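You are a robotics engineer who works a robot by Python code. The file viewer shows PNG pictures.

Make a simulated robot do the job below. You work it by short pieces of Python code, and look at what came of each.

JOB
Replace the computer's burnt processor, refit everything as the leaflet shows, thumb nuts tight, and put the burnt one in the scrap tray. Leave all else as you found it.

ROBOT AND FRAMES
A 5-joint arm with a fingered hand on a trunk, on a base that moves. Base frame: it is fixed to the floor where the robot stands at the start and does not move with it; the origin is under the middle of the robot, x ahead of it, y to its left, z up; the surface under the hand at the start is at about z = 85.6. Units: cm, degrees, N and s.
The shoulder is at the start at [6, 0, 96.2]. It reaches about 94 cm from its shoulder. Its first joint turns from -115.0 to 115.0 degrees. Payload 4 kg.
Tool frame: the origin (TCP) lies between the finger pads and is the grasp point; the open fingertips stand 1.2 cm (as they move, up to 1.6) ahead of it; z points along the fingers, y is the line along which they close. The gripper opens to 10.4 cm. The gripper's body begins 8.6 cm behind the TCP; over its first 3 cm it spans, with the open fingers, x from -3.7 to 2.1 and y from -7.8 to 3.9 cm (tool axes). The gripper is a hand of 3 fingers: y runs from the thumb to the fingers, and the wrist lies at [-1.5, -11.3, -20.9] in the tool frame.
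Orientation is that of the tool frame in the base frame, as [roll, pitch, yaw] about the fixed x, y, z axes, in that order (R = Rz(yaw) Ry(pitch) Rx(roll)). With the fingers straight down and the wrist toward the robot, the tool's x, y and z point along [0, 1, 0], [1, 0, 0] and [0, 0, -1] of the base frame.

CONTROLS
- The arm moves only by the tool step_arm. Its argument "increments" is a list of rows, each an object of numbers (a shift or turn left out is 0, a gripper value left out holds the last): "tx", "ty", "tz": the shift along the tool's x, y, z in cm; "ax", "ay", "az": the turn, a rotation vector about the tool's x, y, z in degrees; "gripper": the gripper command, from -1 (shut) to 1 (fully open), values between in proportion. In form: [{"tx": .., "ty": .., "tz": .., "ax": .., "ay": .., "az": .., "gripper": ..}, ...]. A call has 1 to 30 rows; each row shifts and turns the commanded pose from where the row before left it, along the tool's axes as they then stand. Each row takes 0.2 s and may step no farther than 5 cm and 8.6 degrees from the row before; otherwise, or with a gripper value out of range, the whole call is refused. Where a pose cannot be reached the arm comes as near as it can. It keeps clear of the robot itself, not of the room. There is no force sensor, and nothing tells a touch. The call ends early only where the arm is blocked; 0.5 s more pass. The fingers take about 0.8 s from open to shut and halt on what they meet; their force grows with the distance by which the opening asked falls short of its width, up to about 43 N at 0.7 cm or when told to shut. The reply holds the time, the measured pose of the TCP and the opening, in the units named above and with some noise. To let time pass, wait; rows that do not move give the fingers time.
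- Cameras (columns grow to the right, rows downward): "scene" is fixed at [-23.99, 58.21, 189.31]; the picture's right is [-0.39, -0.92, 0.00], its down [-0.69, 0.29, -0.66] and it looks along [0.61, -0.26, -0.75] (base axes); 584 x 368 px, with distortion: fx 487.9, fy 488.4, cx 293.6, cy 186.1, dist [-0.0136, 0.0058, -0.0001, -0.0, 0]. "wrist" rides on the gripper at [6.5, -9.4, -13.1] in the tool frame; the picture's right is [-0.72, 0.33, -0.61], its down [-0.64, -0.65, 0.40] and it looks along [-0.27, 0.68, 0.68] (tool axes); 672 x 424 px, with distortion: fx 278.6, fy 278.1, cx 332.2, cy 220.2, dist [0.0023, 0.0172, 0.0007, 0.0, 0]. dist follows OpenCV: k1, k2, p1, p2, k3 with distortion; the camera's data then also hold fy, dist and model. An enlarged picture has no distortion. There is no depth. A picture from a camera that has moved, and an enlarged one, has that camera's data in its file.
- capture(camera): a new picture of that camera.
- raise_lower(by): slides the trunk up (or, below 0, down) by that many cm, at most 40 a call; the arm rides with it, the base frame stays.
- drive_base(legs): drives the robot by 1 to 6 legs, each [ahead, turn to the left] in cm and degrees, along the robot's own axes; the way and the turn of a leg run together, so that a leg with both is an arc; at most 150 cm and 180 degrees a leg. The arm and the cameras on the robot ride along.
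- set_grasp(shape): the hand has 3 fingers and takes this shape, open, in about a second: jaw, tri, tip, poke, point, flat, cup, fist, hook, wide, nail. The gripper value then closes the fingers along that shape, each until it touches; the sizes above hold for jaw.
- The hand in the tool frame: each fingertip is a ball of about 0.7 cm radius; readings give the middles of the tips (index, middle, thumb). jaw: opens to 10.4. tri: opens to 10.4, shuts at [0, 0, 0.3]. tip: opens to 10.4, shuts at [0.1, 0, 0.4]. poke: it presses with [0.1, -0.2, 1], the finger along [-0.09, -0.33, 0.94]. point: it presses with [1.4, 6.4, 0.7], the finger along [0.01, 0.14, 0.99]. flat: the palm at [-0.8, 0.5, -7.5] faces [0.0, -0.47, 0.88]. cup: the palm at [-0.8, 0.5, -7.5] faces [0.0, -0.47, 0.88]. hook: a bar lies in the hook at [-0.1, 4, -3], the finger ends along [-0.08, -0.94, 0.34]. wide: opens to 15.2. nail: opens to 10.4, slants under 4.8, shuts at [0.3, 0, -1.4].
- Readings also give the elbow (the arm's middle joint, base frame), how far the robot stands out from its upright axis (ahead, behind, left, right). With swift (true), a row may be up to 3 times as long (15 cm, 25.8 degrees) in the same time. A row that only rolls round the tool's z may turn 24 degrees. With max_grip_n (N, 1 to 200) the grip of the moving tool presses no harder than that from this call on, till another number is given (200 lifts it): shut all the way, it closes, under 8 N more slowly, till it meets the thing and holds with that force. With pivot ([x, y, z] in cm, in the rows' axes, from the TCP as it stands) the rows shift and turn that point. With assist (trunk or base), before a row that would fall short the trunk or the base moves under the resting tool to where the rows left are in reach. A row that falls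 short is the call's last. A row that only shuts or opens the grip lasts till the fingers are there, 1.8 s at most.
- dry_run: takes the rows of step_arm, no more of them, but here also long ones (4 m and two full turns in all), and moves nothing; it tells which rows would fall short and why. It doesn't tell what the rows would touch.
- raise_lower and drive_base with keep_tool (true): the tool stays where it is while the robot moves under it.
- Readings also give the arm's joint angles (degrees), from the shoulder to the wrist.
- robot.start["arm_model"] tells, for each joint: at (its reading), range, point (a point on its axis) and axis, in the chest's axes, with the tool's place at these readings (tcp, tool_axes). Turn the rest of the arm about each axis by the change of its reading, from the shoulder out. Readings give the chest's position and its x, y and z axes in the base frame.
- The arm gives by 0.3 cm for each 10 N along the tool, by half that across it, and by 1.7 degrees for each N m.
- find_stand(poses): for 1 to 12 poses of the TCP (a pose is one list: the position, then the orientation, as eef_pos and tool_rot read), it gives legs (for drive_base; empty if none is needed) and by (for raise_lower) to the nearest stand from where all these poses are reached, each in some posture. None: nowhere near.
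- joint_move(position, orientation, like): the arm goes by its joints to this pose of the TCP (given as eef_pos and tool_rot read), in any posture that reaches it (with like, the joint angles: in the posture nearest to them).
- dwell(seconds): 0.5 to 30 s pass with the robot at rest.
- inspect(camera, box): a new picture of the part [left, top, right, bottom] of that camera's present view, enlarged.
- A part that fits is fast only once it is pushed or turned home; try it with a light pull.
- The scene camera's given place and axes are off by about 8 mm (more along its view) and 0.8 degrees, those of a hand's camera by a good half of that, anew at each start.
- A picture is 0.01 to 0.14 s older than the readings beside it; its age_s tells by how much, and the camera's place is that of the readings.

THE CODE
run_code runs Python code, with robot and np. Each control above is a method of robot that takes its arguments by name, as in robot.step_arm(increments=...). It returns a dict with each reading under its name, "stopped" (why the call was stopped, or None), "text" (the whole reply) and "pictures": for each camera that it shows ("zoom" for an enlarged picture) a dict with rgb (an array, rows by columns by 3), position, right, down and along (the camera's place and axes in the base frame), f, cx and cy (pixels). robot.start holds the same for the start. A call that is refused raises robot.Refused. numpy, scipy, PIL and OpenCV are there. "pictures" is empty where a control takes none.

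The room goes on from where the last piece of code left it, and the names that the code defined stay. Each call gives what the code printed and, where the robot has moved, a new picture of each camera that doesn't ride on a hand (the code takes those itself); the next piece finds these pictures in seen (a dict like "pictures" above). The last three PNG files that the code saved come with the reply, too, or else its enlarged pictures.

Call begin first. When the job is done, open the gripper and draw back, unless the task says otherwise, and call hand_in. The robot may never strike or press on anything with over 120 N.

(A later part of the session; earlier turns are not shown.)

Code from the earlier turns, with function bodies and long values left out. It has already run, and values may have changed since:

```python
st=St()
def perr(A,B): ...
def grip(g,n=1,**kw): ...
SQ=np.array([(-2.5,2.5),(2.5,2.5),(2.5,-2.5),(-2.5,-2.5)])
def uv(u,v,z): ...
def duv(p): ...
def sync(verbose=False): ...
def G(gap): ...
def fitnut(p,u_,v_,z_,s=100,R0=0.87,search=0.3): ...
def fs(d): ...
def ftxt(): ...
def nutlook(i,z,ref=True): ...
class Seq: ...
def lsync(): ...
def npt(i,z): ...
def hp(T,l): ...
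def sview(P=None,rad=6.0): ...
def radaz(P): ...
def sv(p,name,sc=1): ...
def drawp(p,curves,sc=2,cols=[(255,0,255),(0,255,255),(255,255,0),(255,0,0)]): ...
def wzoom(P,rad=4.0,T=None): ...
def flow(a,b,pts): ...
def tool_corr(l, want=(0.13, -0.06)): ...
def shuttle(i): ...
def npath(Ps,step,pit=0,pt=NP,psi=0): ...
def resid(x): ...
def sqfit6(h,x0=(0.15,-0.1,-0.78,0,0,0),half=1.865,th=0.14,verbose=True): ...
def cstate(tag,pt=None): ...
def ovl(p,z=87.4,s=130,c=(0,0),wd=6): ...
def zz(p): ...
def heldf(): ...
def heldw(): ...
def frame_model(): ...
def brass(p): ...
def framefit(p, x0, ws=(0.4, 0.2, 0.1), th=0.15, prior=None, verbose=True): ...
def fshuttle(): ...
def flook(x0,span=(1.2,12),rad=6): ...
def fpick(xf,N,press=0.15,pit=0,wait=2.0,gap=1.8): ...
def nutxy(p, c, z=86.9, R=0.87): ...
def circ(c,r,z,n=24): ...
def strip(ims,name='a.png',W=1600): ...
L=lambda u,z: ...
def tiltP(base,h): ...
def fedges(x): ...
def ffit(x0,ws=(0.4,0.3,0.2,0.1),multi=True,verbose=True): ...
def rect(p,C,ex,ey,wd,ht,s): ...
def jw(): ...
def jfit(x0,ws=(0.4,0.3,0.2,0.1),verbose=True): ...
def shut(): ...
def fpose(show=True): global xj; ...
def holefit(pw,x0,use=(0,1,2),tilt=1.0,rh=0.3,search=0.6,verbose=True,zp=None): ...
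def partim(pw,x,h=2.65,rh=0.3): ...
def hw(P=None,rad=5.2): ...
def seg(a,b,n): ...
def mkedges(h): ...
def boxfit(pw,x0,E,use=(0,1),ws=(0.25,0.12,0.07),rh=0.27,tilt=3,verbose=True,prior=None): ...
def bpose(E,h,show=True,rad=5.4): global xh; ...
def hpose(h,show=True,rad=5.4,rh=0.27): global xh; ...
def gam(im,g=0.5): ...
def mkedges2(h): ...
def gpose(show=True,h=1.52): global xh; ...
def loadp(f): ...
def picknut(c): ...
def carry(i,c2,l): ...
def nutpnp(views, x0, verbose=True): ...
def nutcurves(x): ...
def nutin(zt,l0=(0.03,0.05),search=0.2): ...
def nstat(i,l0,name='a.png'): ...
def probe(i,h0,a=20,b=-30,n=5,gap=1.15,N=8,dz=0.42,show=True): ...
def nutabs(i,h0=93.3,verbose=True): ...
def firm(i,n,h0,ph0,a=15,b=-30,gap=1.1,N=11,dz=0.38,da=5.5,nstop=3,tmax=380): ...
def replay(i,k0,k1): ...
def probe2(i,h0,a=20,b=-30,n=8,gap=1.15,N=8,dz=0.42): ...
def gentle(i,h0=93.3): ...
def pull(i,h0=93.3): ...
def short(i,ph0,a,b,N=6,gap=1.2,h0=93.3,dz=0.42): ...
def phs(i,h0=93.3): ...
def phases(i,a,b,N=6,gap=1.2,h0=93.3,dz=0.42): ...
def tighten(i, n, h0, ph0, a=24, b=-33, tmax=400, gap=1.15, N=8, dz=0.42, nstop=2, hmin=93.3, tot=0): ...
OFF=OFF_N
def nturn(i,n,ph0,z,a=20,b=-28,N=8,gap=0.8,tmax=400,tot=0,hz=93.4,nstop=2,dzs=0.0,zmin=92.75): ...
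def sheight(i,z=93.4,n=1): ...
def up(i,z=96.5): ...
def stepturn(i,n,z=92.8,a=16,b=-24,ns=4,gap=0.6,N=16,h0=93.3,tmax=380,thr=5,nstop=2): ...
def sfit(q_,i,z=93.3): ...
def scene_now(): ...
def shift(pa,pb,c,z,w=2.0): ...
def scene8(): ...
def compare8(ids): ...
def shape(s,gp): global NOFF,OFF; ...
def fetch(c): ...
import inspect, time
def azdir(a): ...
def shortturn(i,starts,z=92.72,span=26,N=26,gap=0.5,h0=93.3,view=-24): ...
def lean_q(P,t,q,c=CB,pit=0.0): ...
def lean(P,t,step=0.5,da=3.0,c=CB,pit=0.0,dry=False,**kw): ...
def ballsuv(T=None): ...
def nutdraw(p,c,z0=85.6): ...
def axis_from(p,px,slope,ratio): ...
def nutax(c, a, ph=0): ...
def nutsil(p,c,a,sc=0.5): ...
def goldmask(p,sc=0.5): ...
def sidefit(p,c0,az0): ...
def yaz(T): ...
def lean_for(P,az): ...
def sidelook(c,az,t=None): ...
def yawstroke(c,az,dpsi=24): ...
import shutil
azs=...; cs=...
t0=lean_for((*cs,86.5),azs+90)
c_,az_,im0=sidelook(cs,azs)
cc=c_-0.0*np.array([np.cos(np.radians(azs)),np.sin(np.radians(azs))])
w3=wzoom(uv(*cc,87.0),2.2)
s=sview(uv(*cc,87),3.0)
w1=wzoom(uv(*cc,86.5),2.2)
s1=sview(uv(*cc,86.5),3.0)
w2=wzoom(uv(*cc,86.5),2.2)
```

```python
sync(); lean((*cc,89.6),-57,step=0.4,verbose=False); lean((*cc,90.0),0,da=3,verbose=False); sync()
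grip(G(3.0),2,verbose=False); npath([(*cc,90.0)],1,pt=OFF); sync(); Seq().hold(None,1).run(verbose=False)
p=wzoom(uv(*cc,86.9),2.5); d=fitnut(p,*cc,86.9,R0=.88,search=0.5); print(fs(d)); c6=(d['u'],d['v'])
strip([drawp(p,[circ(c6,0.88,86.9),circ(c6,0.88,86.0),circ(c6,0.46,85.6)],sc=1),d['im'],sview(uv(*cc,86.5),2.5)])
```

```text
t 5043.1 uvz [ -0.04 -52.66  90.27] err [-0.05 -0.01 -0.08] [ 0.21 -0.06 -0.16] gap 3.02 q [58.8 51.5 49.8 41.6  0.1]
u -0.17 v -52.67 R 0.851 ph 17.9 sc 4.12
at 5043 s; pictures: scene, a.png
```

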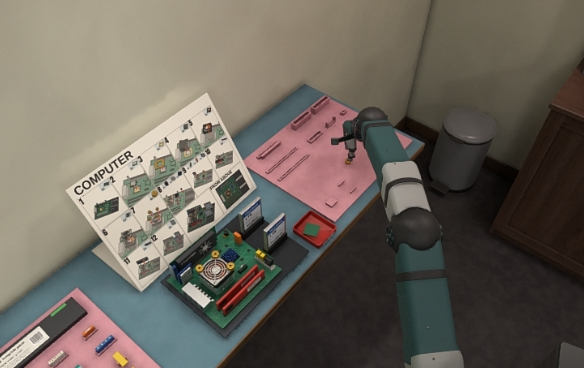

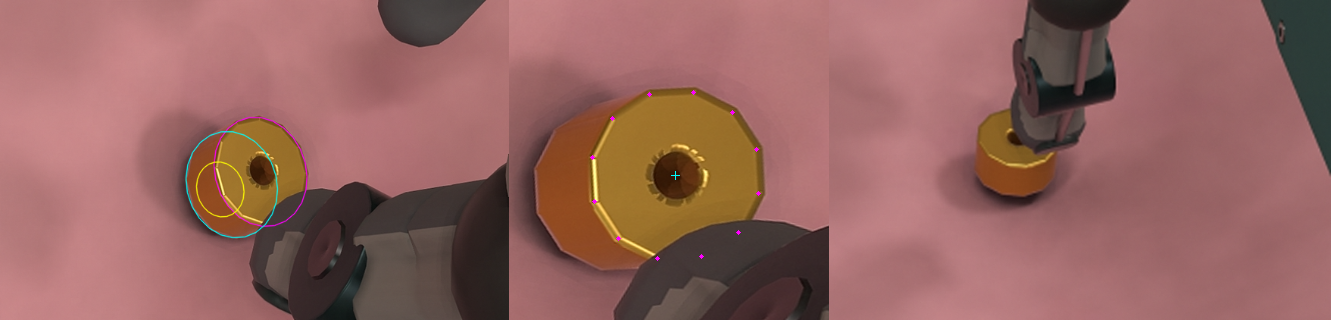

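```python
ln,c2=picknut(c6); print(ln,c2)
```

```text
t 5044.4 uvz [ -0.13 -52.77  88.71] err [ 0.01 -0.06  0.16] [-0.07  0.08 -0.15] gap 3.02 q [59.  51.8 51.9 39.2  0. ]
nut in hand x 0.10 y -0.04 R 0.854 ph 2 sc 4.6 gap 3.02 sp 3.06 [0.01 2.2  0.36][-0.01 -2.26  0.29]
[ -0.08 -52.62]
t 5045.6 uvz [ -0.11 -52.73  86.9 ] err [-0.02 -0.05  0.05] [-0.    0.01 -0.09] gap 3.02 q [58.9 52.5 53.5 36.9  0.1]
nut in hand x -0.07 y 0.03 R 0.884 ph 2 sc 4.3 gap 3.02 sp 3.06 [0.01 2.2  0.36][-0.01 -2.26  0.29]
t 5046.4 uvz [ -0.1  -52.74  86.89] err [-0.01 -0.06  0.04] [-0.    0.01 -0.09] gap 2.29 q [58.9 52.5 53.5 36.8  0.1]
t 5047.8 uvz [ -0.1  -52.74  86.91] err [-0.01 -0.06  0.06] [-0.    0.01 -0.09] gap 1.36 q [58.9 52.5 53.5 36.9  0.1]
nut in hand x -0.07 y 0.11 R 0.880 ph 5 sc 3.3 gap 1.36 sp 1.40 [0.15 1.4  0.39][-0.01 -1.39  0.28]
t 5049.2 uvz [ -0.01 -52.67  87.77] err [ 0.08  0.01 -0.08] [ 0.    0.01 -0.09] gap 1.35 q [58.9 52.3 52.4 38.2  0.1]
nut in hand x -0.02 y 0.07 R 0.847 ph 5 sc 3.1 gap 1.35 sp 1.40 [0.15 1.4  0.39][-0.01 -1.39  0.28]
[-0.02  0.07 -0.02] [ -0.13 -52.65]
at 5049 s; pictures: scene, a.png
```

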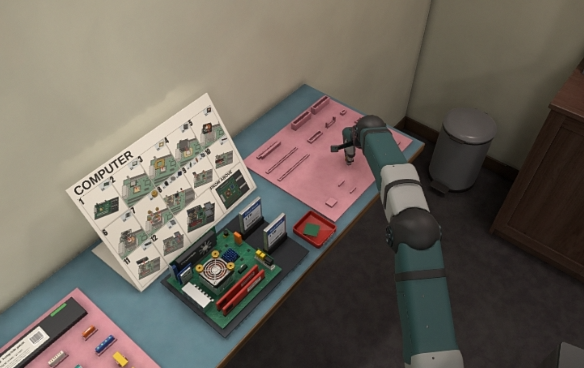

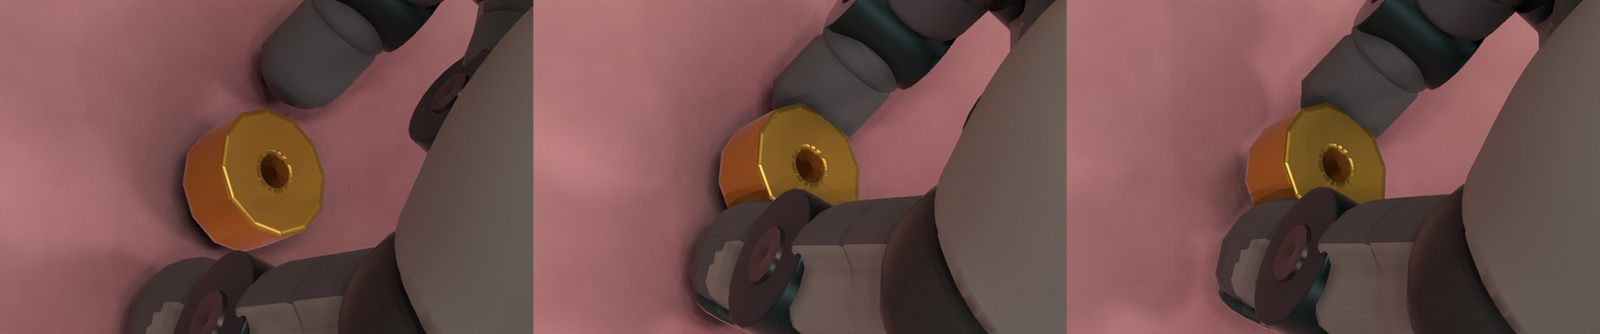

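```python
ln=np.array([0.02,-0.02,-0.12])
carry(0,c2,ln); ln,c,e=nstat(0,ln); print(ln,c,e)
```

```text
t 5050.3 uvz [ -0.01 -52.63  89.82] err [ 0.12  0.05 -0.06] [-0.    0.01 -0.08] gap 1.35 q [58.9 51.6 50.2 41.   0.1]
t 5056.8 uvz [-2.3   2.5  96.81] err [ 0.18  0.02 -0.07] [-0.22  0.13  0.26] gap 1.42 q [ 12.5   7.8 107.3  27.9  -0.1]
t 5058.1 uvz [-2.38  2.48 94.37] err [ 0.1  -0.   -0.11] [-0.11  0.13  0.07] gap 1.34 q [ 12.6   9.2 109.5  24.4  -0.1]
nut in hand x 0.07 y 0.00 R 0.882 ph 2 sc 2.5 gap 1.34 sp 1.40 [0.07 1.43 0.47][ 0.12 -1.36  0.3 ]
nut top [-2.44  2.54 94.57] off [0.06 0.04] nlm 5 tcp v/c/r [-2.44  2.47 94.45] [-2.45  2.48 94.49] [-2.38  2.48 94.37]
[ 0.07  0.   -0.12] [-2.44  2.54 94.57] [ 0.02 -0.02 -0.04]
at 5058 s; pictures: scene, a.png
```

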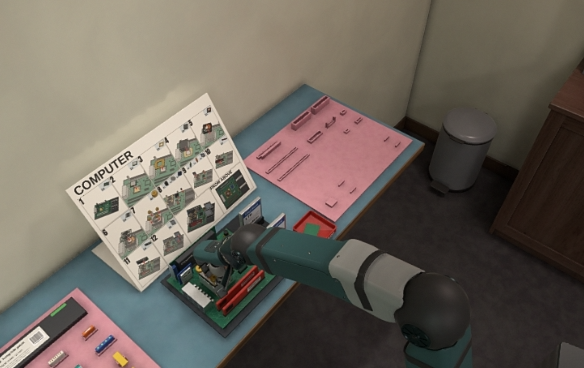

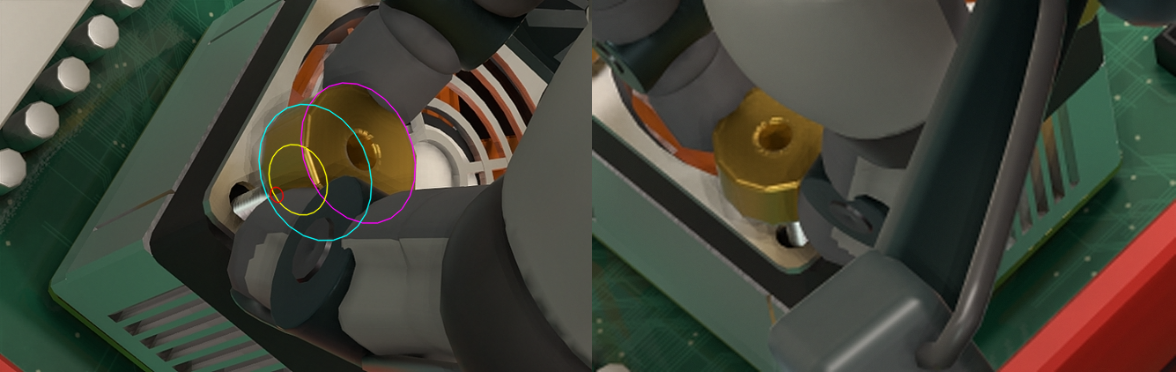

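```python
ln=np.array([0.02,0.0,-0.12]); tg=np.array(SQ[0])-e[:2]
npath([(*tg,94.25)],0.13,pt=ln); sync(); l_,c,e=nstat(0,ln,'b.png')
s=sview(uv(*SQ[0],93.3),2.2); cN_=hp(st.Tc,ln)+e
sv(dict(rgb=drawp(s,[circ(cN_,0.88,cN_[2]),circ(cN_,0.23,cN_[2]),circ(SQ[0],0.15,92.77),circ(SQ[0],0.15,92.07)],sc=1)),'a.png',1); print(cN_)
```

```text
t 5059.2 uvz [-2.54  2.45 94.29] err [-0.03 -0.05  0.16] [-0.1   0.03  0.06] gap 1.35 q [ 12.6   9.3 109.9  23.9  -0.1]
nut in hand x 0.03 y -0.00 R 0.880 ph 3 sc 2.6 gap 1.35 sp 1.43 [0.07 1.43 0.47][ 0.01 -1.39  0.28]
nut top [-2.52  2.5  94.32] off [-0.02 -0.  ] nlm 7 tcp v/c/r [-2.52  2.46 94.2 ] [-2.53  2.5  94.13] [-2.54  2.45 94.29]
[-2.52  2.48 94.32]
at 5059 s; pictures: scene, b.png, a.png
```

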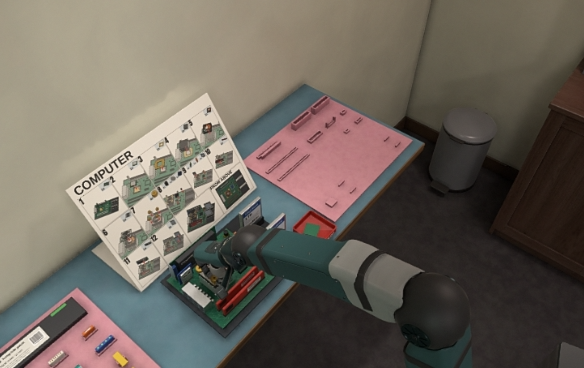

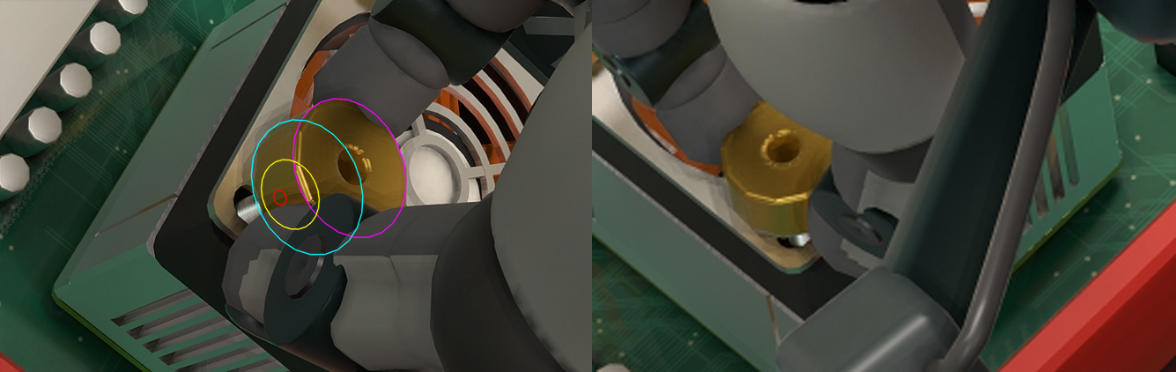

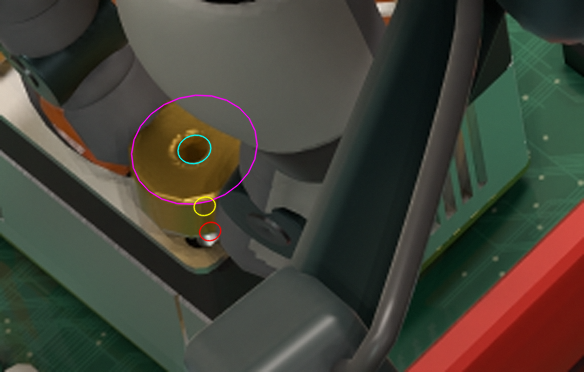

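```python
npath([(*tg,93.78)],0.12,pt=ln); sync(); l_,c,e=nstat(0,ln,'b.png')
if abs(c[2]-93.78)<0.2 and np.linalg.norm(c[:2]-np.array(SQ[0]))<0.15:
    npath([(*tg,93.58)],0.1,pt=ln); sync(); l_,c,e=nstat(0,ln,'a.png')
```

```text
t 5060.4 uvz [-2.3   2.55 93.61] err [ 0.22  0.05 -0.05] [-0.1   0.03  0.05] gap 1.35 q [ 12.6   9.7 110.3  23.   -0.1]
nut in hand x 0.03 y -0.01 R 0.886 ph 6 sc 2.7 gap 1.35 sp 1.43 [0.07 1.43 0.47][ 0.01 -1.39  0.28]
nut top [-2.5   2.52 93.75] off [-0.    0.02] nlm 7 tcp v/c/r [-2.49  2.48 93.63] [-2.5   2.51 93.64] [-2.3   2.55 93.61]
t 5061.1 uvz [-2.48  2.45 93.45] err [ 0.03 -0.05 -0.01] [-0.1   0.03  0.05] gap 1.35 q [ 12.6   9.7 110.6  22.7  -0.2]
nut in hand x 0.05 y 0.01 R 0.903 ph 6 sc 2.8 gap 1.35 sp 1.43 [0.07 1.43 0.47][ 0.01 -1.39  0.28]
nut top [-2.54  2.5  93.64] off [-0.04  0.  ] nlm 4 tcp v/c/r [-2.56  2.46 93.52] [-2.51  2.5  93.47] [-2.48  2.45 93.45]
at 5061 s; pictures: scene, b.png, a.png
```

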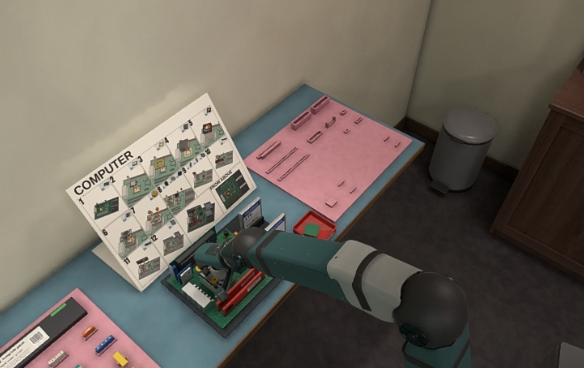

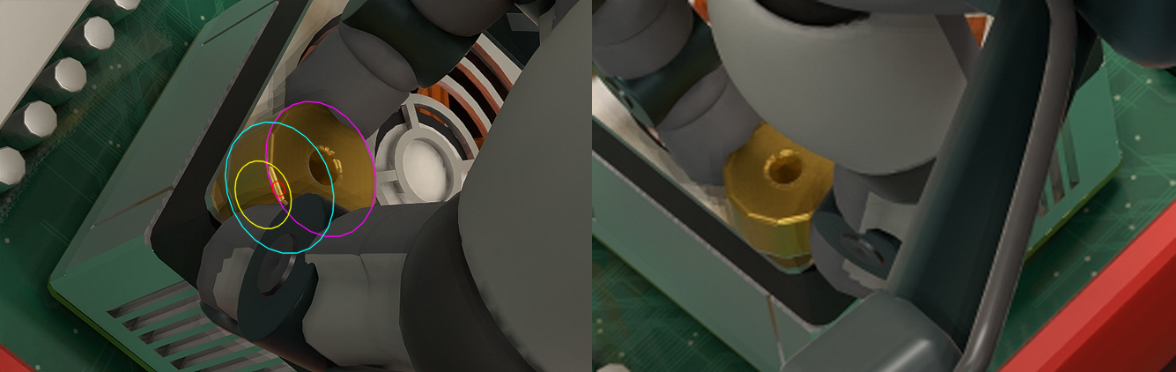

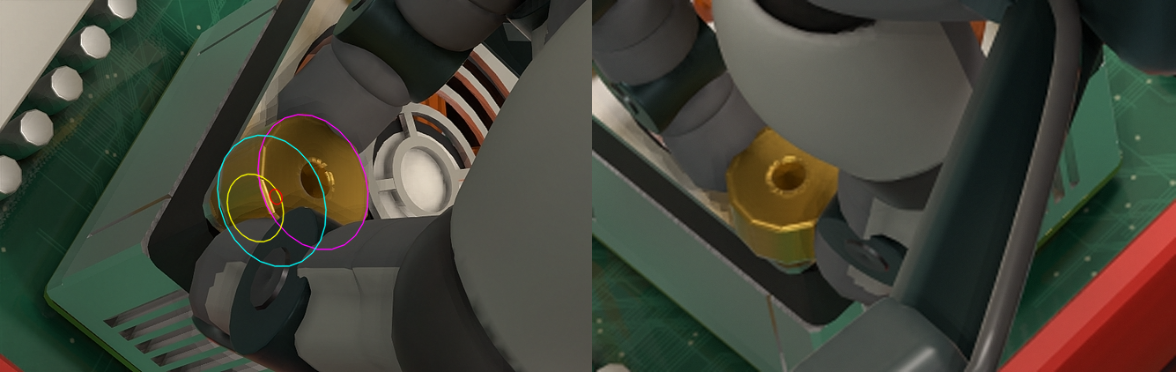

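```python
grip(G(3.1),4); sync()
Seq().pinch(npt(0,93.18),-20,da=5).hold(None,1).run(verbose=False)
d=nutlook(0,93.55); print(fs(d),'h %.3f lat %.2f'%(d['h'],d['lat'])); ph0n=d['ph']; tot0=0
strip([d['p'],d['im'],sview(uv(*SQ[0],93.3),2.2)])
```

```text
t 5062.9 uvz [-2.51  2.43 93.44] err [ 0.   -0.07 -0.03] [-0.1   0.01  0.04] gap 2.92 q [ 12.6   9.7 110.6  22.7  -0.2]
u -2.55 v 2.41 R 0.901 ph 6.7 sc 4.35 h 93.564 lat 0.10
at 5065 s; pictures: scene, a.png
```

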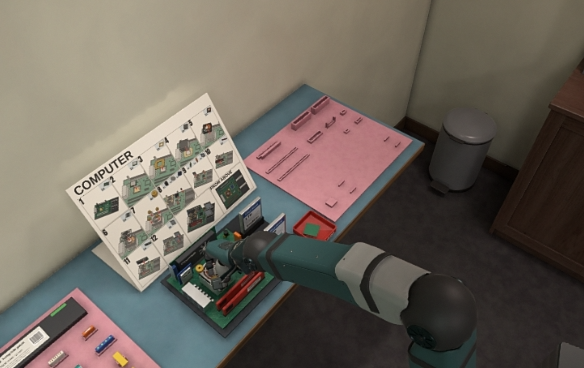

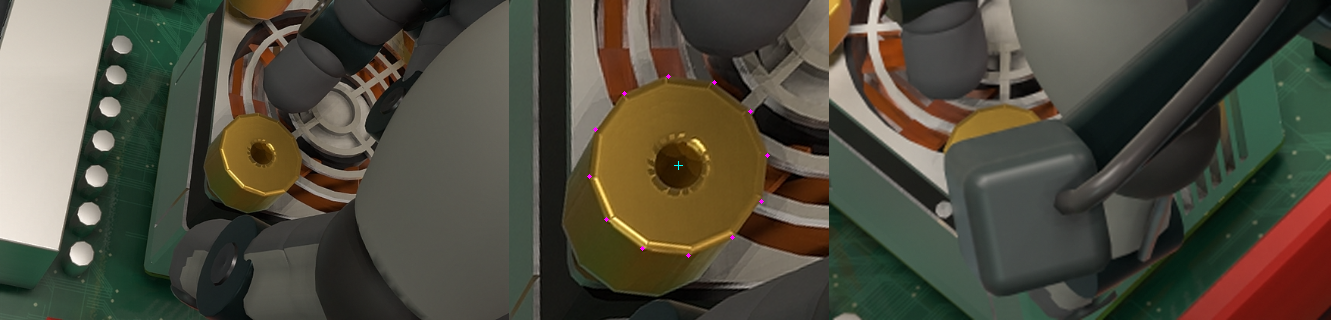

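```python
ph0n,tot0=tighten(0,8,93.6,ph0n,nstop=9,tot=tot0)
```

```text
0 sc 4.8 h 93.555 lat 0.08 ph 9.5 d -57 tot 57 [-0.16  0.06  0.07]
1 sc 4.8 h 93.526 lat 0.09 ph 25.0 d -44 tot 102 [-0.08 -0.13  0.07]
2 sc 4.6 h 93.468 lat 0.10 ph 9.3 d -46 tot 147 [0.1  0.03 0.04]
3 sc 4.9 h 93.519 lat 0.10 ph 25.4 d -44 tot 191 [ 0.05 -0.08  0.05]
4 sc 4.6 h 93.489 lat 0.09 ph 17.0 d -38 tot 230 [-0.12 -0.02  0.2 ]
5 sc 4.8 h 93.530 lat 0.08 ph 25.0 d -52 tot 282 [-0.06  0.14 -0.1 ]
6 sc 4.7 h 93.500 lat 0.08 ph 8.8 d -46 tot 328 [-0.07 -0.04 -0.03]
7 sc 4.7 h 93.471 lat 0.09 ph 25.8 d -43 tot 371 [-0.1   0.08  0.14]
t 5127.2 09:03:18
at 5127 s; pictures: scene, a.png
```

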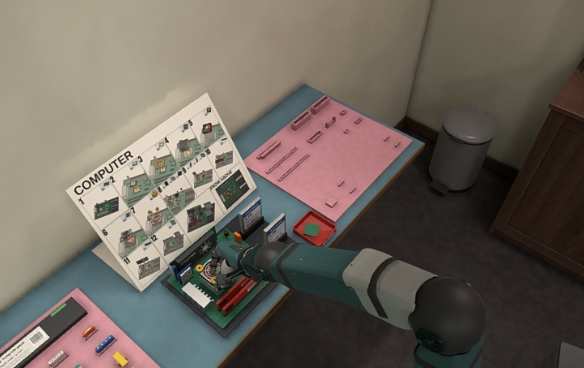

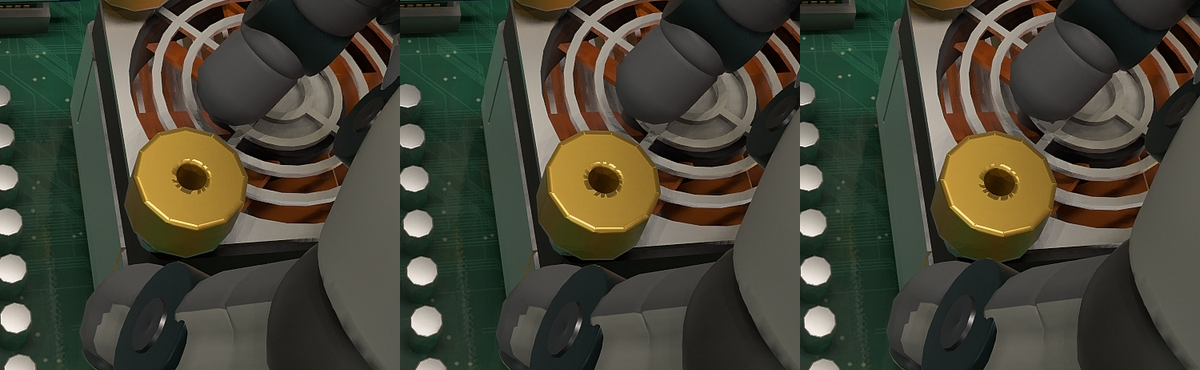

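```python
ph0n,tot0=tighten(0,12,93.6,ph0n,nstop=9,tot=tot0,tmax=340)
```

```text
0 sc 4.6 h 93.517 lat 0.09 ph 18.7 d -37 tot 408 [0.01 0.05 0.12]
1 sc 4.7 h 93.479 lat 0.08 ph 25.1 d -54 tot 462 [ 0.01 -0.03  0.09]
2 sc 4.7 h 93.465 lat 0.08 ph 7.0 d -48 tot 510 [-0.02  0.01  0.14]
3 sc 4.8 h 93.464 lat 0.08 ph 25.0 d -42 tot 552 [ 0.14  0.16 -0.01]
4 sc 4.8 h 93.429 lat 0.08 ph 6.6 d -48 tot 600 [0.02 0.1  0.04]
5 sc 4.8 h 93.435 lat 0.08 ph 25.2 d -41 tot 641 [0.02 0.1  0.09]
6 sc 4.9 h 93.421 lat 0.09 ph 11.3 d -44 tot 685 [-0.03  0.07  0.1 ]
7 sc 4.9 h 93.375 lat 0.10 ph 23.0 d -48 tot 734 [ 0.07 -0.06  0.09]
8 sc 4.9 h 93.383 lat 0.09 ph 10.2 d -43 tot 776 [ 0.1  -0.06  0.12]
9 sc 4.6 h 93.377 lat 0.09 ph 24.5 d -46 tot 822 [ 0.1  -0.01  0.11]
10 sc 4.7 h 93.341 lat 0.09 ph 9.4 d -45 tot 867 [ 0.09 -0.09  0.16]
11 sc 4.9 h 93.336 lat 0.09 ph 27.0 d -42 tot 910 [-0.03 -0.1   0.27]
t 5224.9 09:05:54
at 5225 s; pictures: scene, a.png
```

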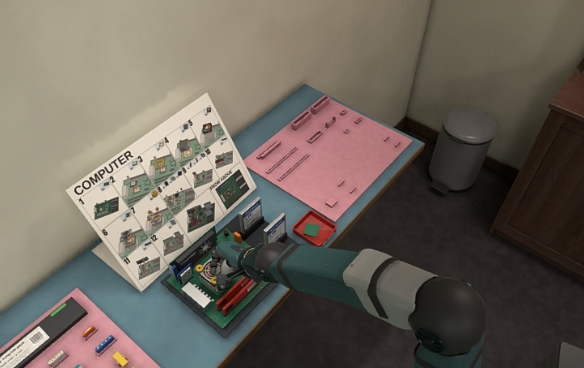

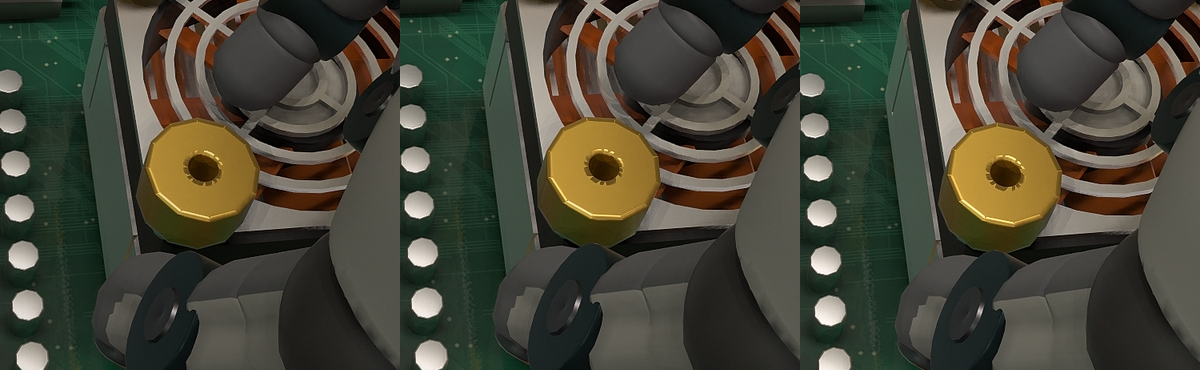

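```python
ph0n,tot0=tighten(0,10,93.6,ph0n,nstop=3,tot=tot0,tmax=340,dz=0.34)
```

```text
0 sc 4.8 h 93.310 lat 0.08 ph 11.3 d -46 tot 955 [ 0.01 -0.06  0.16]
1 sc 4.7 h 93.314 lat 0.08 ph 30.0 d -41 tot 997 [-0.06  0.08  0.09]
2 sc 4.8 h 93.301 lat 0.07 ph 10.5 d -49 tot 1046 [-0.07  0.08  0.1 ]
3 sc 5.0 h 93.319 lat 0.08 ph 21.5 d -49 tot 1095 [-0.07 -0.03  0.06]
4 sc 4.7 h 93.269 lat 0.08 ph 9.4 d -42 tot 1137 [ 0.02 -0.11  0.03]
5 sc 4.9 h 93.254 lat 0.08 ph 23.0 d -46 tot 1184 [0.06 0.04 0.26]
6 sc 4.7 h 93.241 lat 0.08 ph 9.4 d -44 tot 1227 [ 0.12 -0.13  0.12]
7 sc 4.9 h 93.254 lat 0.07 ph 0.4 d -39 tot 1266 [ 0.04 -0.05  0.29]
8 sc 5.0 h 93.296 lat 0.07 ph 13.0 d -47 tot 1314 [-0.01  0.17  0.12]
9 sc 4.9 h 93.259 lat 0.08 ph 5.4 d -38 tot 1351 [-0.17  0.02  0.06]
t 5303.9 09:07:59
at 5304 s; pictures: scene, a.png
```

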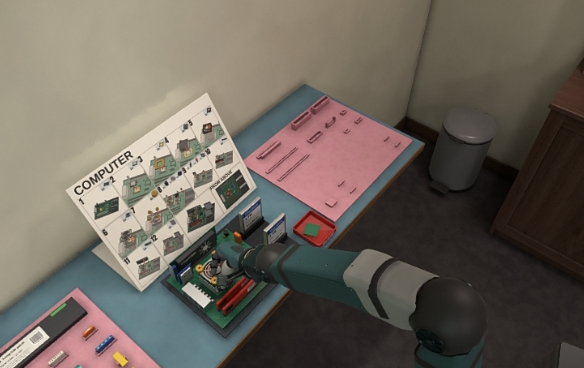

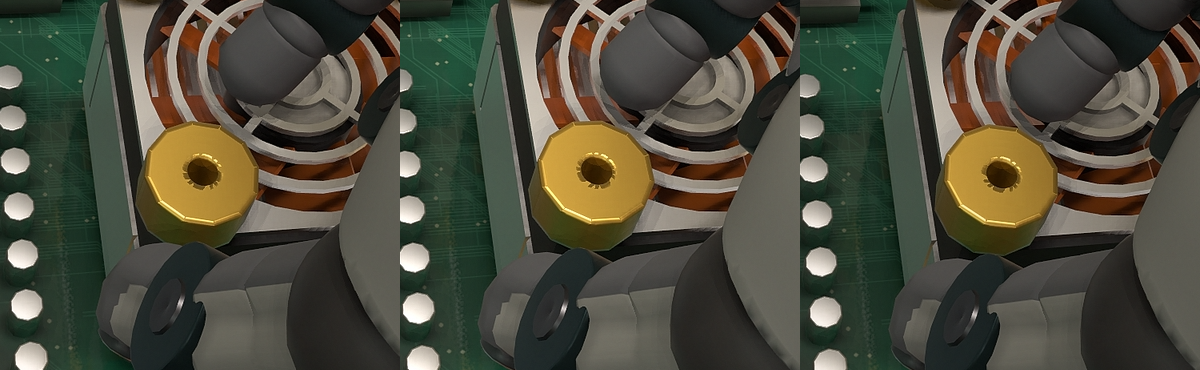

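```python
up(0,97.5); shape('nail',2.6); PITCH=0.0
Seq().pinch(npt(0,93.8),0,dp=0.7).run(); sync(); Seq().pinch(npt(0,92.85),0,dp=0.25).hold(None,1).run(); sync()
T_=stepturn(0,5,N=16,gap=0.6,z=92.78)
```

```text
t 5310.2 uvz [-2.35  2.39 97.91] err [0.12 0.08 0.02] [ 0.    0.01 -0.02] gap 2.69 q [ 12.7   7.3 106.   29.8   0. ]
t 5312.0 uvz [-2.2   2.3  92.99] err [ 0.21 -0.03 -0.06] [-0.    0.1   0.04] gap 2.67 q [ 12.8  10.4 110.4  22.4   0. ]
t 5313.1 uvz [-2.41  2.31 92.21] err [ 0.   -0.01  0.11] [0.   0.   0.04] gap 2.67 q [ 12.7  10.8 111.4  20.9   0. ]
N 16 ph 3 [  1.8   0.9  -7.4 -10.7   1. ] sum -14.3 -> ph 18.4 [-0.1   0.08  0.15] gap 0.94 sp 1.18
N 16 ph 17 [ -4.9  -8.8 -10.2  -5.4   2.2] sum -27.1 -> ph 20.4 [-0.02 -0.12  0.08] gap 1.17 sp 1.33
N 16 ph 23 [ -2.1  -2.9  -0.2 -10.   -0.5] sum -15.8 -> ph 7.1 [-0.    0.13  0.17] gap 1.05 sp 1.40
N 16 ph 6 [ 2.9 -3.8 -4.8  0.1 -1.4] sum -6.9 -> ph 29.5 [0.1  0.1  0.32] gap 1.13 sp 1.26
N 16 ph 28 [ 0.9 -6.1 -9.4 -4.1  0.5] sum -18.1 -> ph 9.6 [-0.08  0.12  0.19] gap 1.19 sp 1.47
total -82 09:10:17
at 5355 s; pictures: scene, a.png
```

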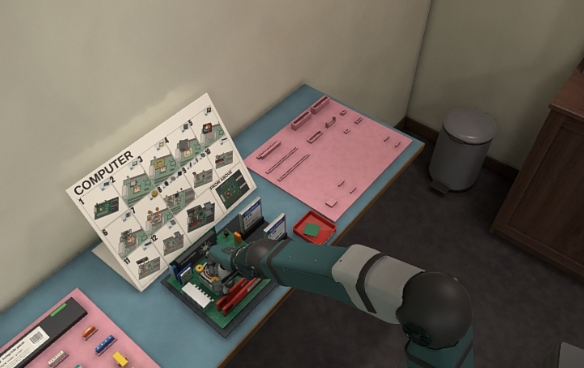

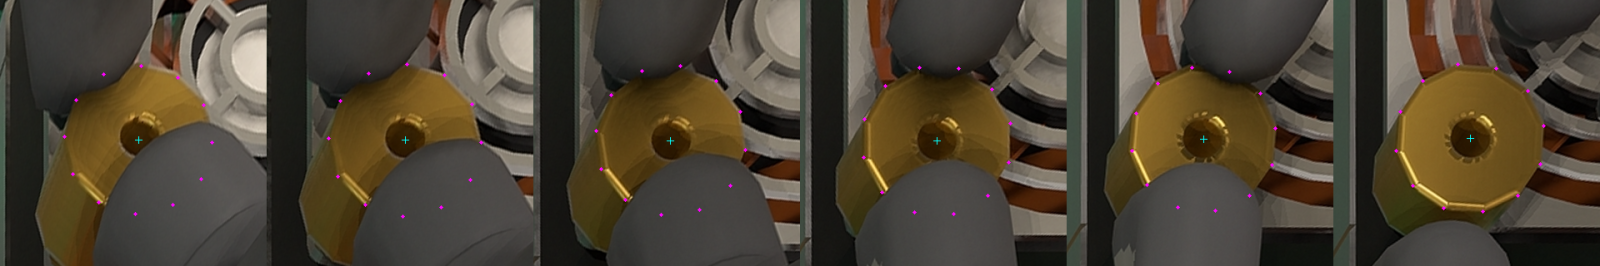

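```python
T_=stepturn(0,8,N=26,gap=0.5,z=92.75,nstop=3,tmax=300)
```

```text
N 26 ph 15 [ -0.2 -13.5  -8.1   2.4  -7.7] sum -27.1 -> ph 17.8 [-0.04  0.15  0.23] gap 1.17 sp 1.20
N 26 ph 18 [ 0.4 -0.  -7.1 -1.9 -1.8] sum -10.4 -> ph 7.6 [-0.12  0.09  0.23] gap 1.14 sp 1.44
N 26 ph 8 [-0.2  2.2  9.5 -7.9 -1.4] sum 2.2 -> ph 10.5 [0.15 0.14 0.25] gap 1.08 sp 1.26
N 26 ph 11 [ -3.2  -9.3 -13.1  -6.8  -0.8] sum -33.2 -> ph 7.4 [0.04 0.36 0.28] gap 1.16 sp 1.47
N 26 ph 12 [-1.5 -0.1 -5.9 -6.4 -2. ] sum -15.8 -> ph 25.7 [0.16 0.15 0.1 ] gap 1.14 sp 1.37
N 26 ph 25 [ 1.6 -0.5 -2.1  2.9 -1.4] sum 0.5 -> ph 26.0 [-0.01  0.18  0.2 ] gap 1.22 sp 1.26
N 26 ph 26 [ 1.9 -2.  -2.3  3.3 -1.5] sum -0.7 -> ph 25.5 [0.14 0.18 0.36] gap 1.24 sp 1.29
N 26 ph 27 [-4.  -9.3 -9.6 -8.2  1.5] sum -29.7 -> ph 27.6 [0.14 0.4  0.32] gap 1.12 sp 1.51
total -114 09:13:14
at 5423 s; pictures: scene, a.png
```

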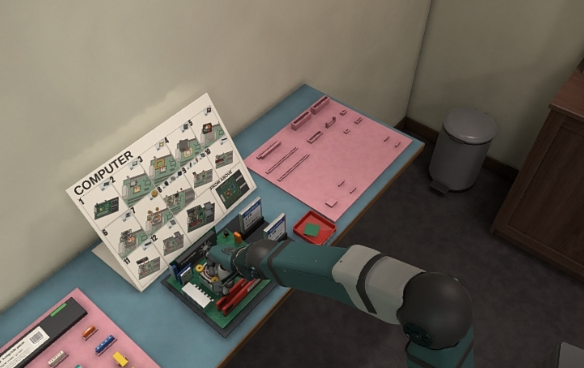

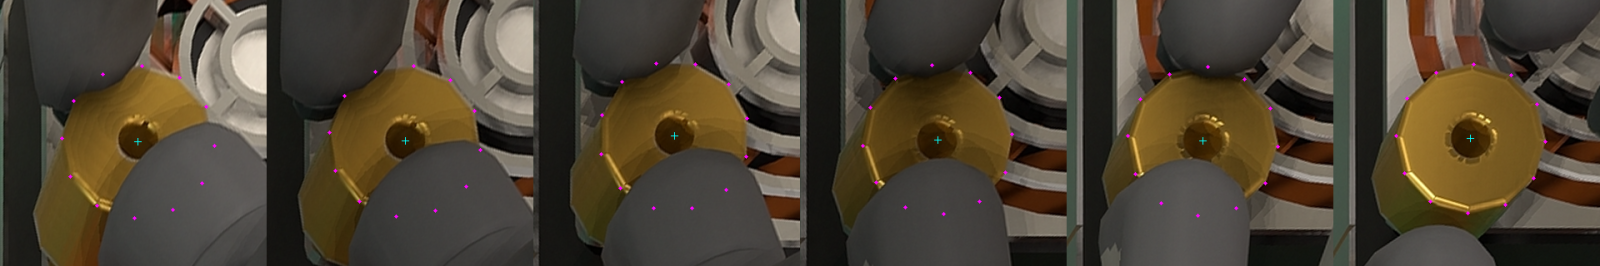

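```python
def hmeas(i,h0=93.3,z=92.8,n=3):
    hs=[];ps=[]
    Seq().pinch(npt(i,z),-26,da=5.5).hold(None,1).run(verbose=False)
    for k in range(n):
        d=nutlook(i,h0); hs.append(d['h']); ps.append(d['ph'])
    print('h',np.round(hs,3),'ph',np.round(ps,1)); return np.mean(hs)
hmeas(0)
T_=stepturn(0,8,N=26,gap=0.5,z=92.75,nstop=9,tmax=280)
hmeas(0)
```

```text
h [93.23 93.23 93.23] ph [27.6 27.7 27.7]
N 26 ph 26 [ 2.5 -0.5 -4.  -8.4  2.3] sum -8.1 -> ph 18.2 [0.09 0.37 0.33] gap 1.17 sp 1.27
N 26 ph 20 [-0.6 -0.1 -2.9 -0.3  1.7] sum -2.1 -> ph 17.6 [0.21 0.23 0.36] gap 1.04 sp 1.32
N 26 ph 17 [ 0.9 -8.4  1.5 -2.2  0.7] sum -7.5 -> ph 9.3 [0.17 0.69 0.26] gap 0.98 sp 1.23
N 26 ph 12 [-0.6 -0.  -2.6  0.8  0.5] sum -1.9 -> ph 9.7 [0.07 0.18 0.24] gap 1.08 sp 1.34
N 26 ph 13 [-2.  -0.6 -3.   1.8 -0.6] sum -4.4 -> ph 8.8 [0.1  0.11 0.13] gap 1.05 sp 1.42
N 26 ph 8 [ 2.6  0.2 -1.9 -0.7  0.1] sum 0.3 -> ph 8.8 [ 0.09 -0.07  0.19] gap 1.08 sp 1.22
N 26 ph 3 [ 7.2  0.9 -3.1 -0.9  0.7] sum 4.7 -> ph 8.0 [0.08 0.11 0.29] gap 1.14 sp 1.38
N 26 ph 12 [-2.8 -1.9  4.2 -5.3  1.3] sum -4.5 -> ph 7.9 [-0.01  0.04  0.29] gap 1.13 sp 1.36
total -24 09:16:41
h [93.3  93.31 93.3 ] ph [8.5 8.5 8.4]
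at 5492 s; pictures: scene, a.png
```

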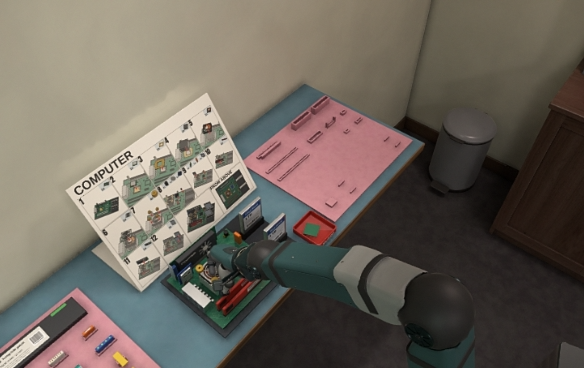

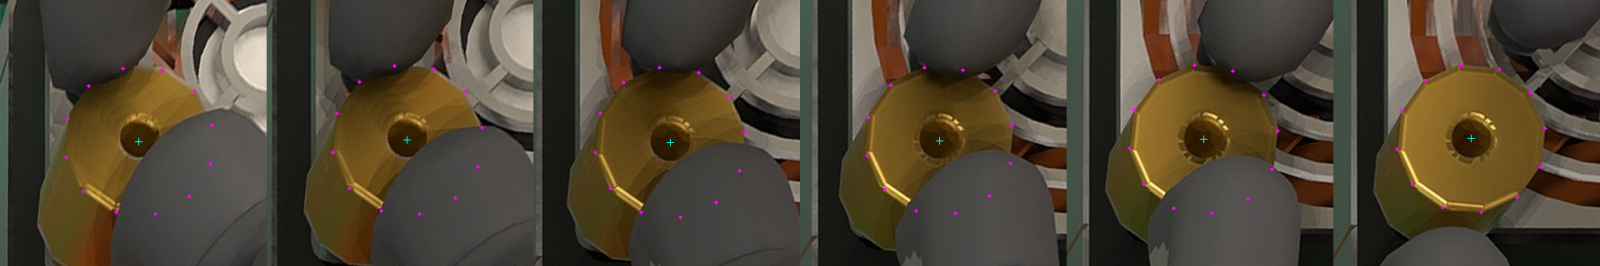

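```python
up(0,97.5); shape('tip',3.1)
Seq().pinch(npt(0,93.9),0,dp=0.7).run(verbose=False); sync(); Seq().pinch(npt(0,93.0),0,dp=0.25).run(verbose=False); sync()
r_=probe2(0,93.33,a=20,b=-30,n=6,gap=1.0,N=18,dz=0.34)
```

```text
t 5497.9 uvz [-2.42  2.42 96.69] err [-0.05  0.16 -0.08] [ 0.21 -0.19  0.11] gap 3.32 q [ 12.7   7.9 107.3  27.7   0.1]
open ph 7.8 sc 4.9 gap 3.32 sp 3.35 [-0.01  2.35  0.37][ 0.02 -2.4   0.34] [ 0.07 -0.06  0.08]
shut ph 11.8 sc 2.2 gap 1.32 sp 0.78 [0.11 1.06 0.28][-0.08 -1.1   0.09] [-0.02  0.06 -0.07]
psi 12 ph 8.0 sc 2.4 gap 1.33 sp 0.82 [0.11 1.06 0.28][-0.27 -1.13  0.25] [-0.04  0.15 -0.09]
psi 3 ph 8.9 sc 2.6 gap 1.32 sp 0.94 [0.18 1.16 0.34][-0.42 -1.09  0.1 ] [-0.03  0.19 -0.07]
psi -5 ph 5.7 sc 2.3 gap 1.30 sp 0.72 [0.1  1.   0.32][-0.17 -1.09  0.07] [ 0.04 -0.2  -0.1 ]
psi -13 ph 9.9 sc 2.6 gap 1.21 sp 0.77 [0.31 1.   0.32][-0.29 -1.06  0.02] [-0.01 -0.17 -0.09]
psi -22 ph 6.6 sc 3.0 gap 1.20 sp 0.77 [0.02 1.07 0.33][-0.29 -1.06  0.02] [-0.12 -0.15 -0.04]
psi -30 ph 15.4 sc 3.6 gap 1.16 sp 0.71 [0.07 1.   0.3 ][-0.29 -1.06  0.02] [-0.15 -0.3   0.06]
open ph 11.1 sc 4.6 gap 3.25 sp 3.20 [-0.05  2.24  0.41][ 0.04 -2.36  0.3 ] [ 0.02 -0.08  0.03]
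steps [ 4.  -3.8  0.9 -3.1  4.2 -3.3  8.8 -4.3] total 3.2
at 5510 s; pictures: scene, a.png
```

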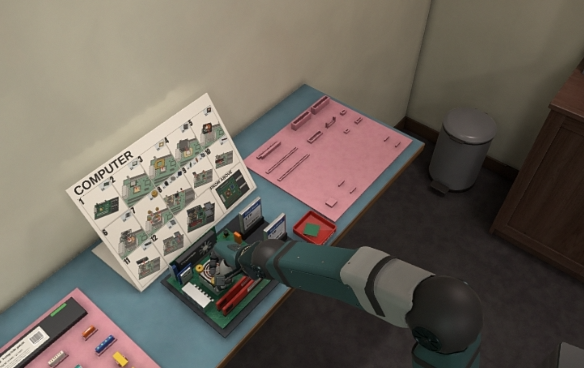

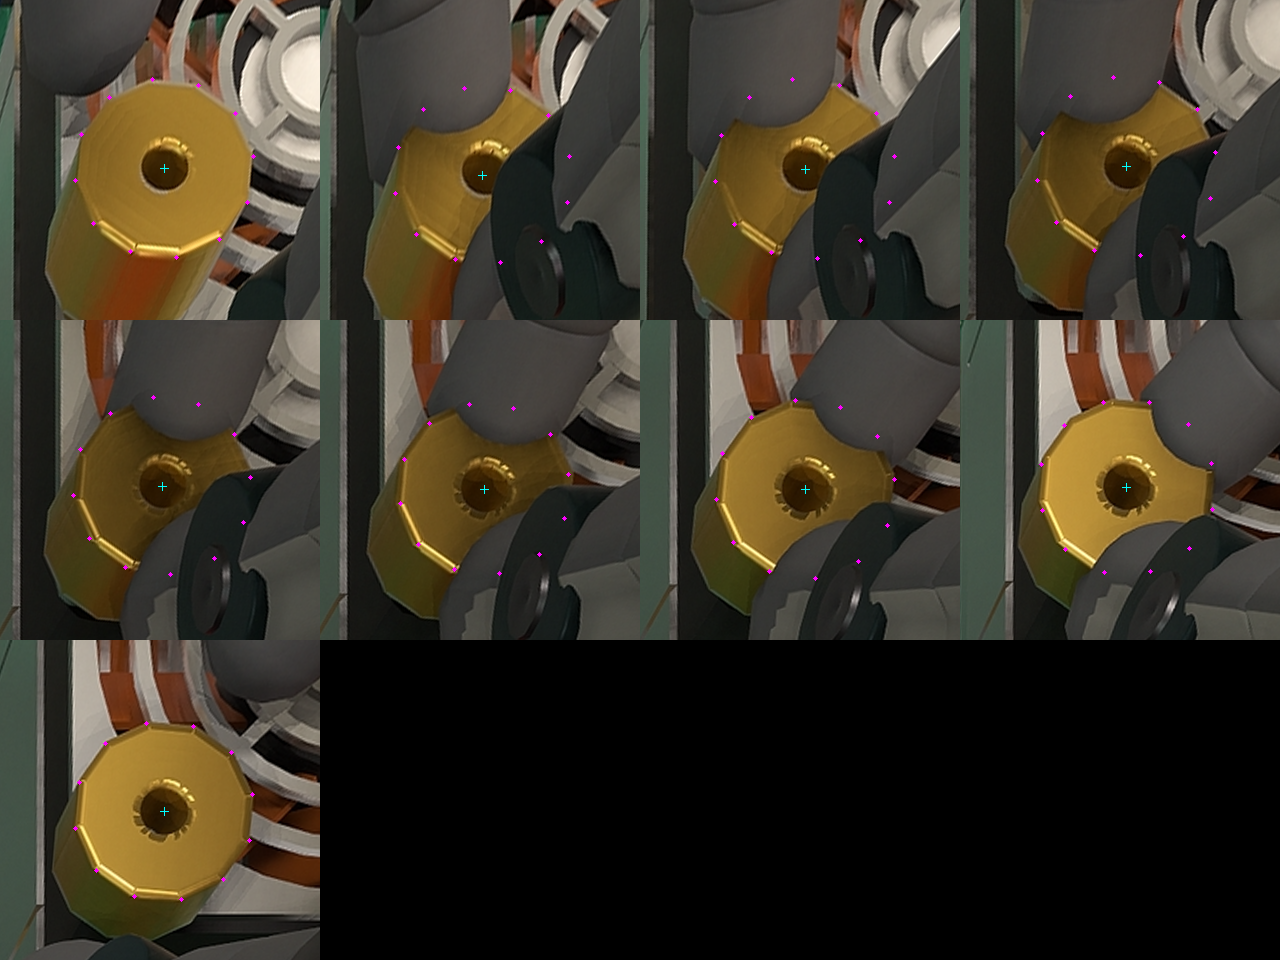

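```python
up(0,97.5); shape('nail',2.6); PITCH=0.0
Seq().pinch(npt(0,93.8),0,dp=0.7).run(verbose=False); sync(); Seq().pinch(npt(0,92.8),0,dp=0.25).hold(None,1).run(verbose=False); sync()
def stroke(i,a,b,N=26,gap=0.5,z=92.75,view=-26,h0=93.3):
    lsync(); Seq().pinch(npt(i,z),a,da=5.5).hold(G(gap),5).pinch(npt(i,z),b,da=4.0).hold(None,1).run(verbose=False,max_grip_n=N)
    f=ftxt(); e=duv(perr(st.Tc,st.T)[0]); Seq().hold(G(2.6),3).pinch(npt(i,z),view,da=5.5).hold(None,1).run(verbose=False)
    d=phs(i,h0); print('a %d b %d N %d -> ph %.1f sc %.1f'%(a,b,N,d['ph'],d['score']),e,f[:16]); return d
ds=[stroke(0,-12,8,N=16,gap=0.6)]
for a_,b_ in ((14,-12),(14,-12),(18,-22),(10,-26),(16,-24)): ds.append(stroke(0,a_,b_))
strip([d['im'] for d in ds])
```

```text
t 5516.0 uvz [-2.53  2.35 97.97] err [-0.11 -0.02  0.09] [-0.01 -0.1  -0.03] gap 2.66 q [ 12.7   7.  106.4  29.5   0. ]
a -12 b 8 N 16 -> ph 8.9 sc 4.7 [ 0.11 -0.29 -0.  ] gap 0.96 sp 1.31
a 14 b -12 N 26 -> ph 9.2 sc 4.9 [ 0.05  0.03 -0.09] gap 1.15 sp 1.39
a 14 b -12 N 26 -> ph 9.6 sc 4.7 [0.07 0.69 0.13] gap 1.08 sp 1.43
a 18 b -22 N 26 -> ph 10.1 sc 4.7 [-0.11  0.04  0.06] gap 1.19 sp 1.20
a 10 b -26 N 26 -> ph 7.9 sc 4.7 [0.17 0.21 0.14] gap 1.08 sp 1.35
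a 16 b -24 N 26 -> ph 7.3 sc 4.8 [0.21 0.66 0.05] gap 0.94 sp 1.31
at 5567 s; pictures: scene, a.png
```

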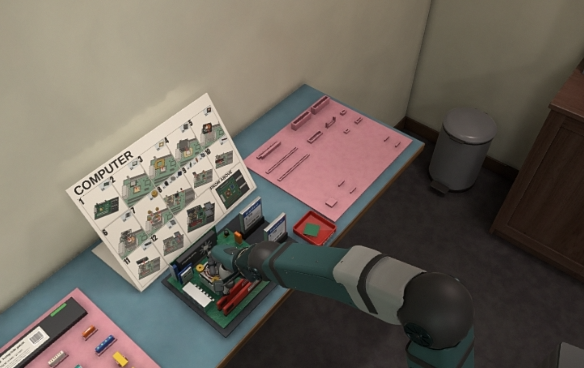

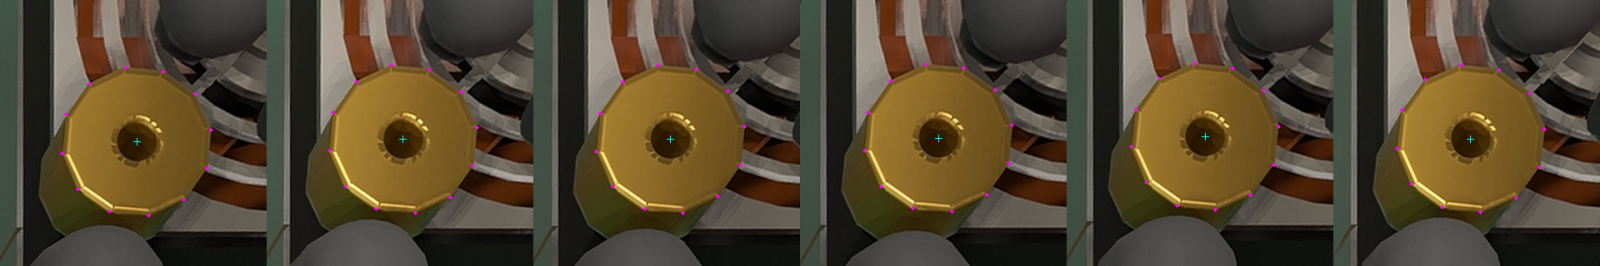

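```python
def series(i,z,plan,need=5,tmax=330):
    t0=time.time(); Seq().pinch(npt(i,z),-26,da=5.5).hold(None,1).run(verbose=False); p0=phs(i,93.3)['ph']; print('start %.1f'%p0)
    still=0; ims=[]
    for k in range(40):
        a,b=plan[k%len(plan)]; lsync(); out=[]
        Seq().pinch(npt(i,z),a,da=5.5).hold(G(0.5),5).run(verbose=False,max_grip_n=26)
        for psi in (a+(b-a)*0.5,a+(b-a)*0.72):
            Seq().pinch(npt(i,z),psi,da=4.5).run(verbose=False); d=phs(i,93.3); out.append(d['ph']); ims.append(d['im'])
        Seq().pinch(npt(i,z),b,da=4.5).hold(None,1).run(verbose=False); e=duv(perr(st.Tc,st.T)[0]); f=ftxt()
        Seq().hold(G(2.6),3).pinch(npt(i,z),-26,da=5.5).hold(None,1).run(verbose=False); d=phs(i,93.3); ims.append(d['im'])
        w=lambda x:(x+15)%30-15
        dm=[w(x-p0) for x in out+[d['ph']]]; p0=d['ph']
        moved=abs(dm[2])>3.5 or (abs(dm[0])>6 and abs(dm[1])>4)
        still=0 if moved else still+1
        print(a,b,np.round(dm,1),'ph %.1f'%p0,'MOVED' if moved else 'still',e,f[:16])
        if d['score']<3 or still>=need or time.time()-t0>tmax: break
    strip(ims[-6:]); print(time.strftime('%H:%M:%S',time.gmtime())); return still
PLAN=[(16,-24),(20,-20),(11,-28)]
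up(0,95.5); Seq().pinch(npt(3,95.5),0,dp=1.0).run(verbose=False); sync()
Seq().pinch(npt(3,93.8),0,dp=0.6).run(); sync(); Seq().pinch(npt(3,92.8),0,dp=0.25).hold(None,1).run(); sync()
series(3,92.75,PLAN)
```

```text
t 5572.3 uvz [-2.5  -2.5  92.91] err [-0.07  0.18 -0.14] [-0.09  0.11  0.07] gap 2.59 q [ 18.   10.  111.2  21.9   0.1]
t 5573.9 uvz [-2.57 -2.77 92.18] err [-0.14 -0.09  0.13] [-0.1   0.01  0.17] gap 2.59 q [ 18.2  10.7 111.8  20.5  -0.1]
start 29.2
16 -24 [-0.6 -1.6 -2.1] ph 27.1 still [0.08 0.14 0.13] gap 1.11 sp 1.26
20 -20 [ 0.5  0.4 -0.4] ph 26.7 still [0.11 0.12 0.23] gap 1.13 sp 1.51
11 -28 [ 3.4  2.3 -0.5] ph 26.3 still [0.15 0.22 0.15] gap 1.13 sp 1.37
16 -24 [-0.5  1.1  0.4] ph 26.7 still [ 0.05  0.15 -0.  ] gap 1.22 sp 1.35
20 -20 [ 1.1  1.  -0.3] ph 26.4 still [0.04 0.15 0.07] gap 1.19 sp 1.29
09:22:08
at 5621 s; pictures: scene, a.png
```

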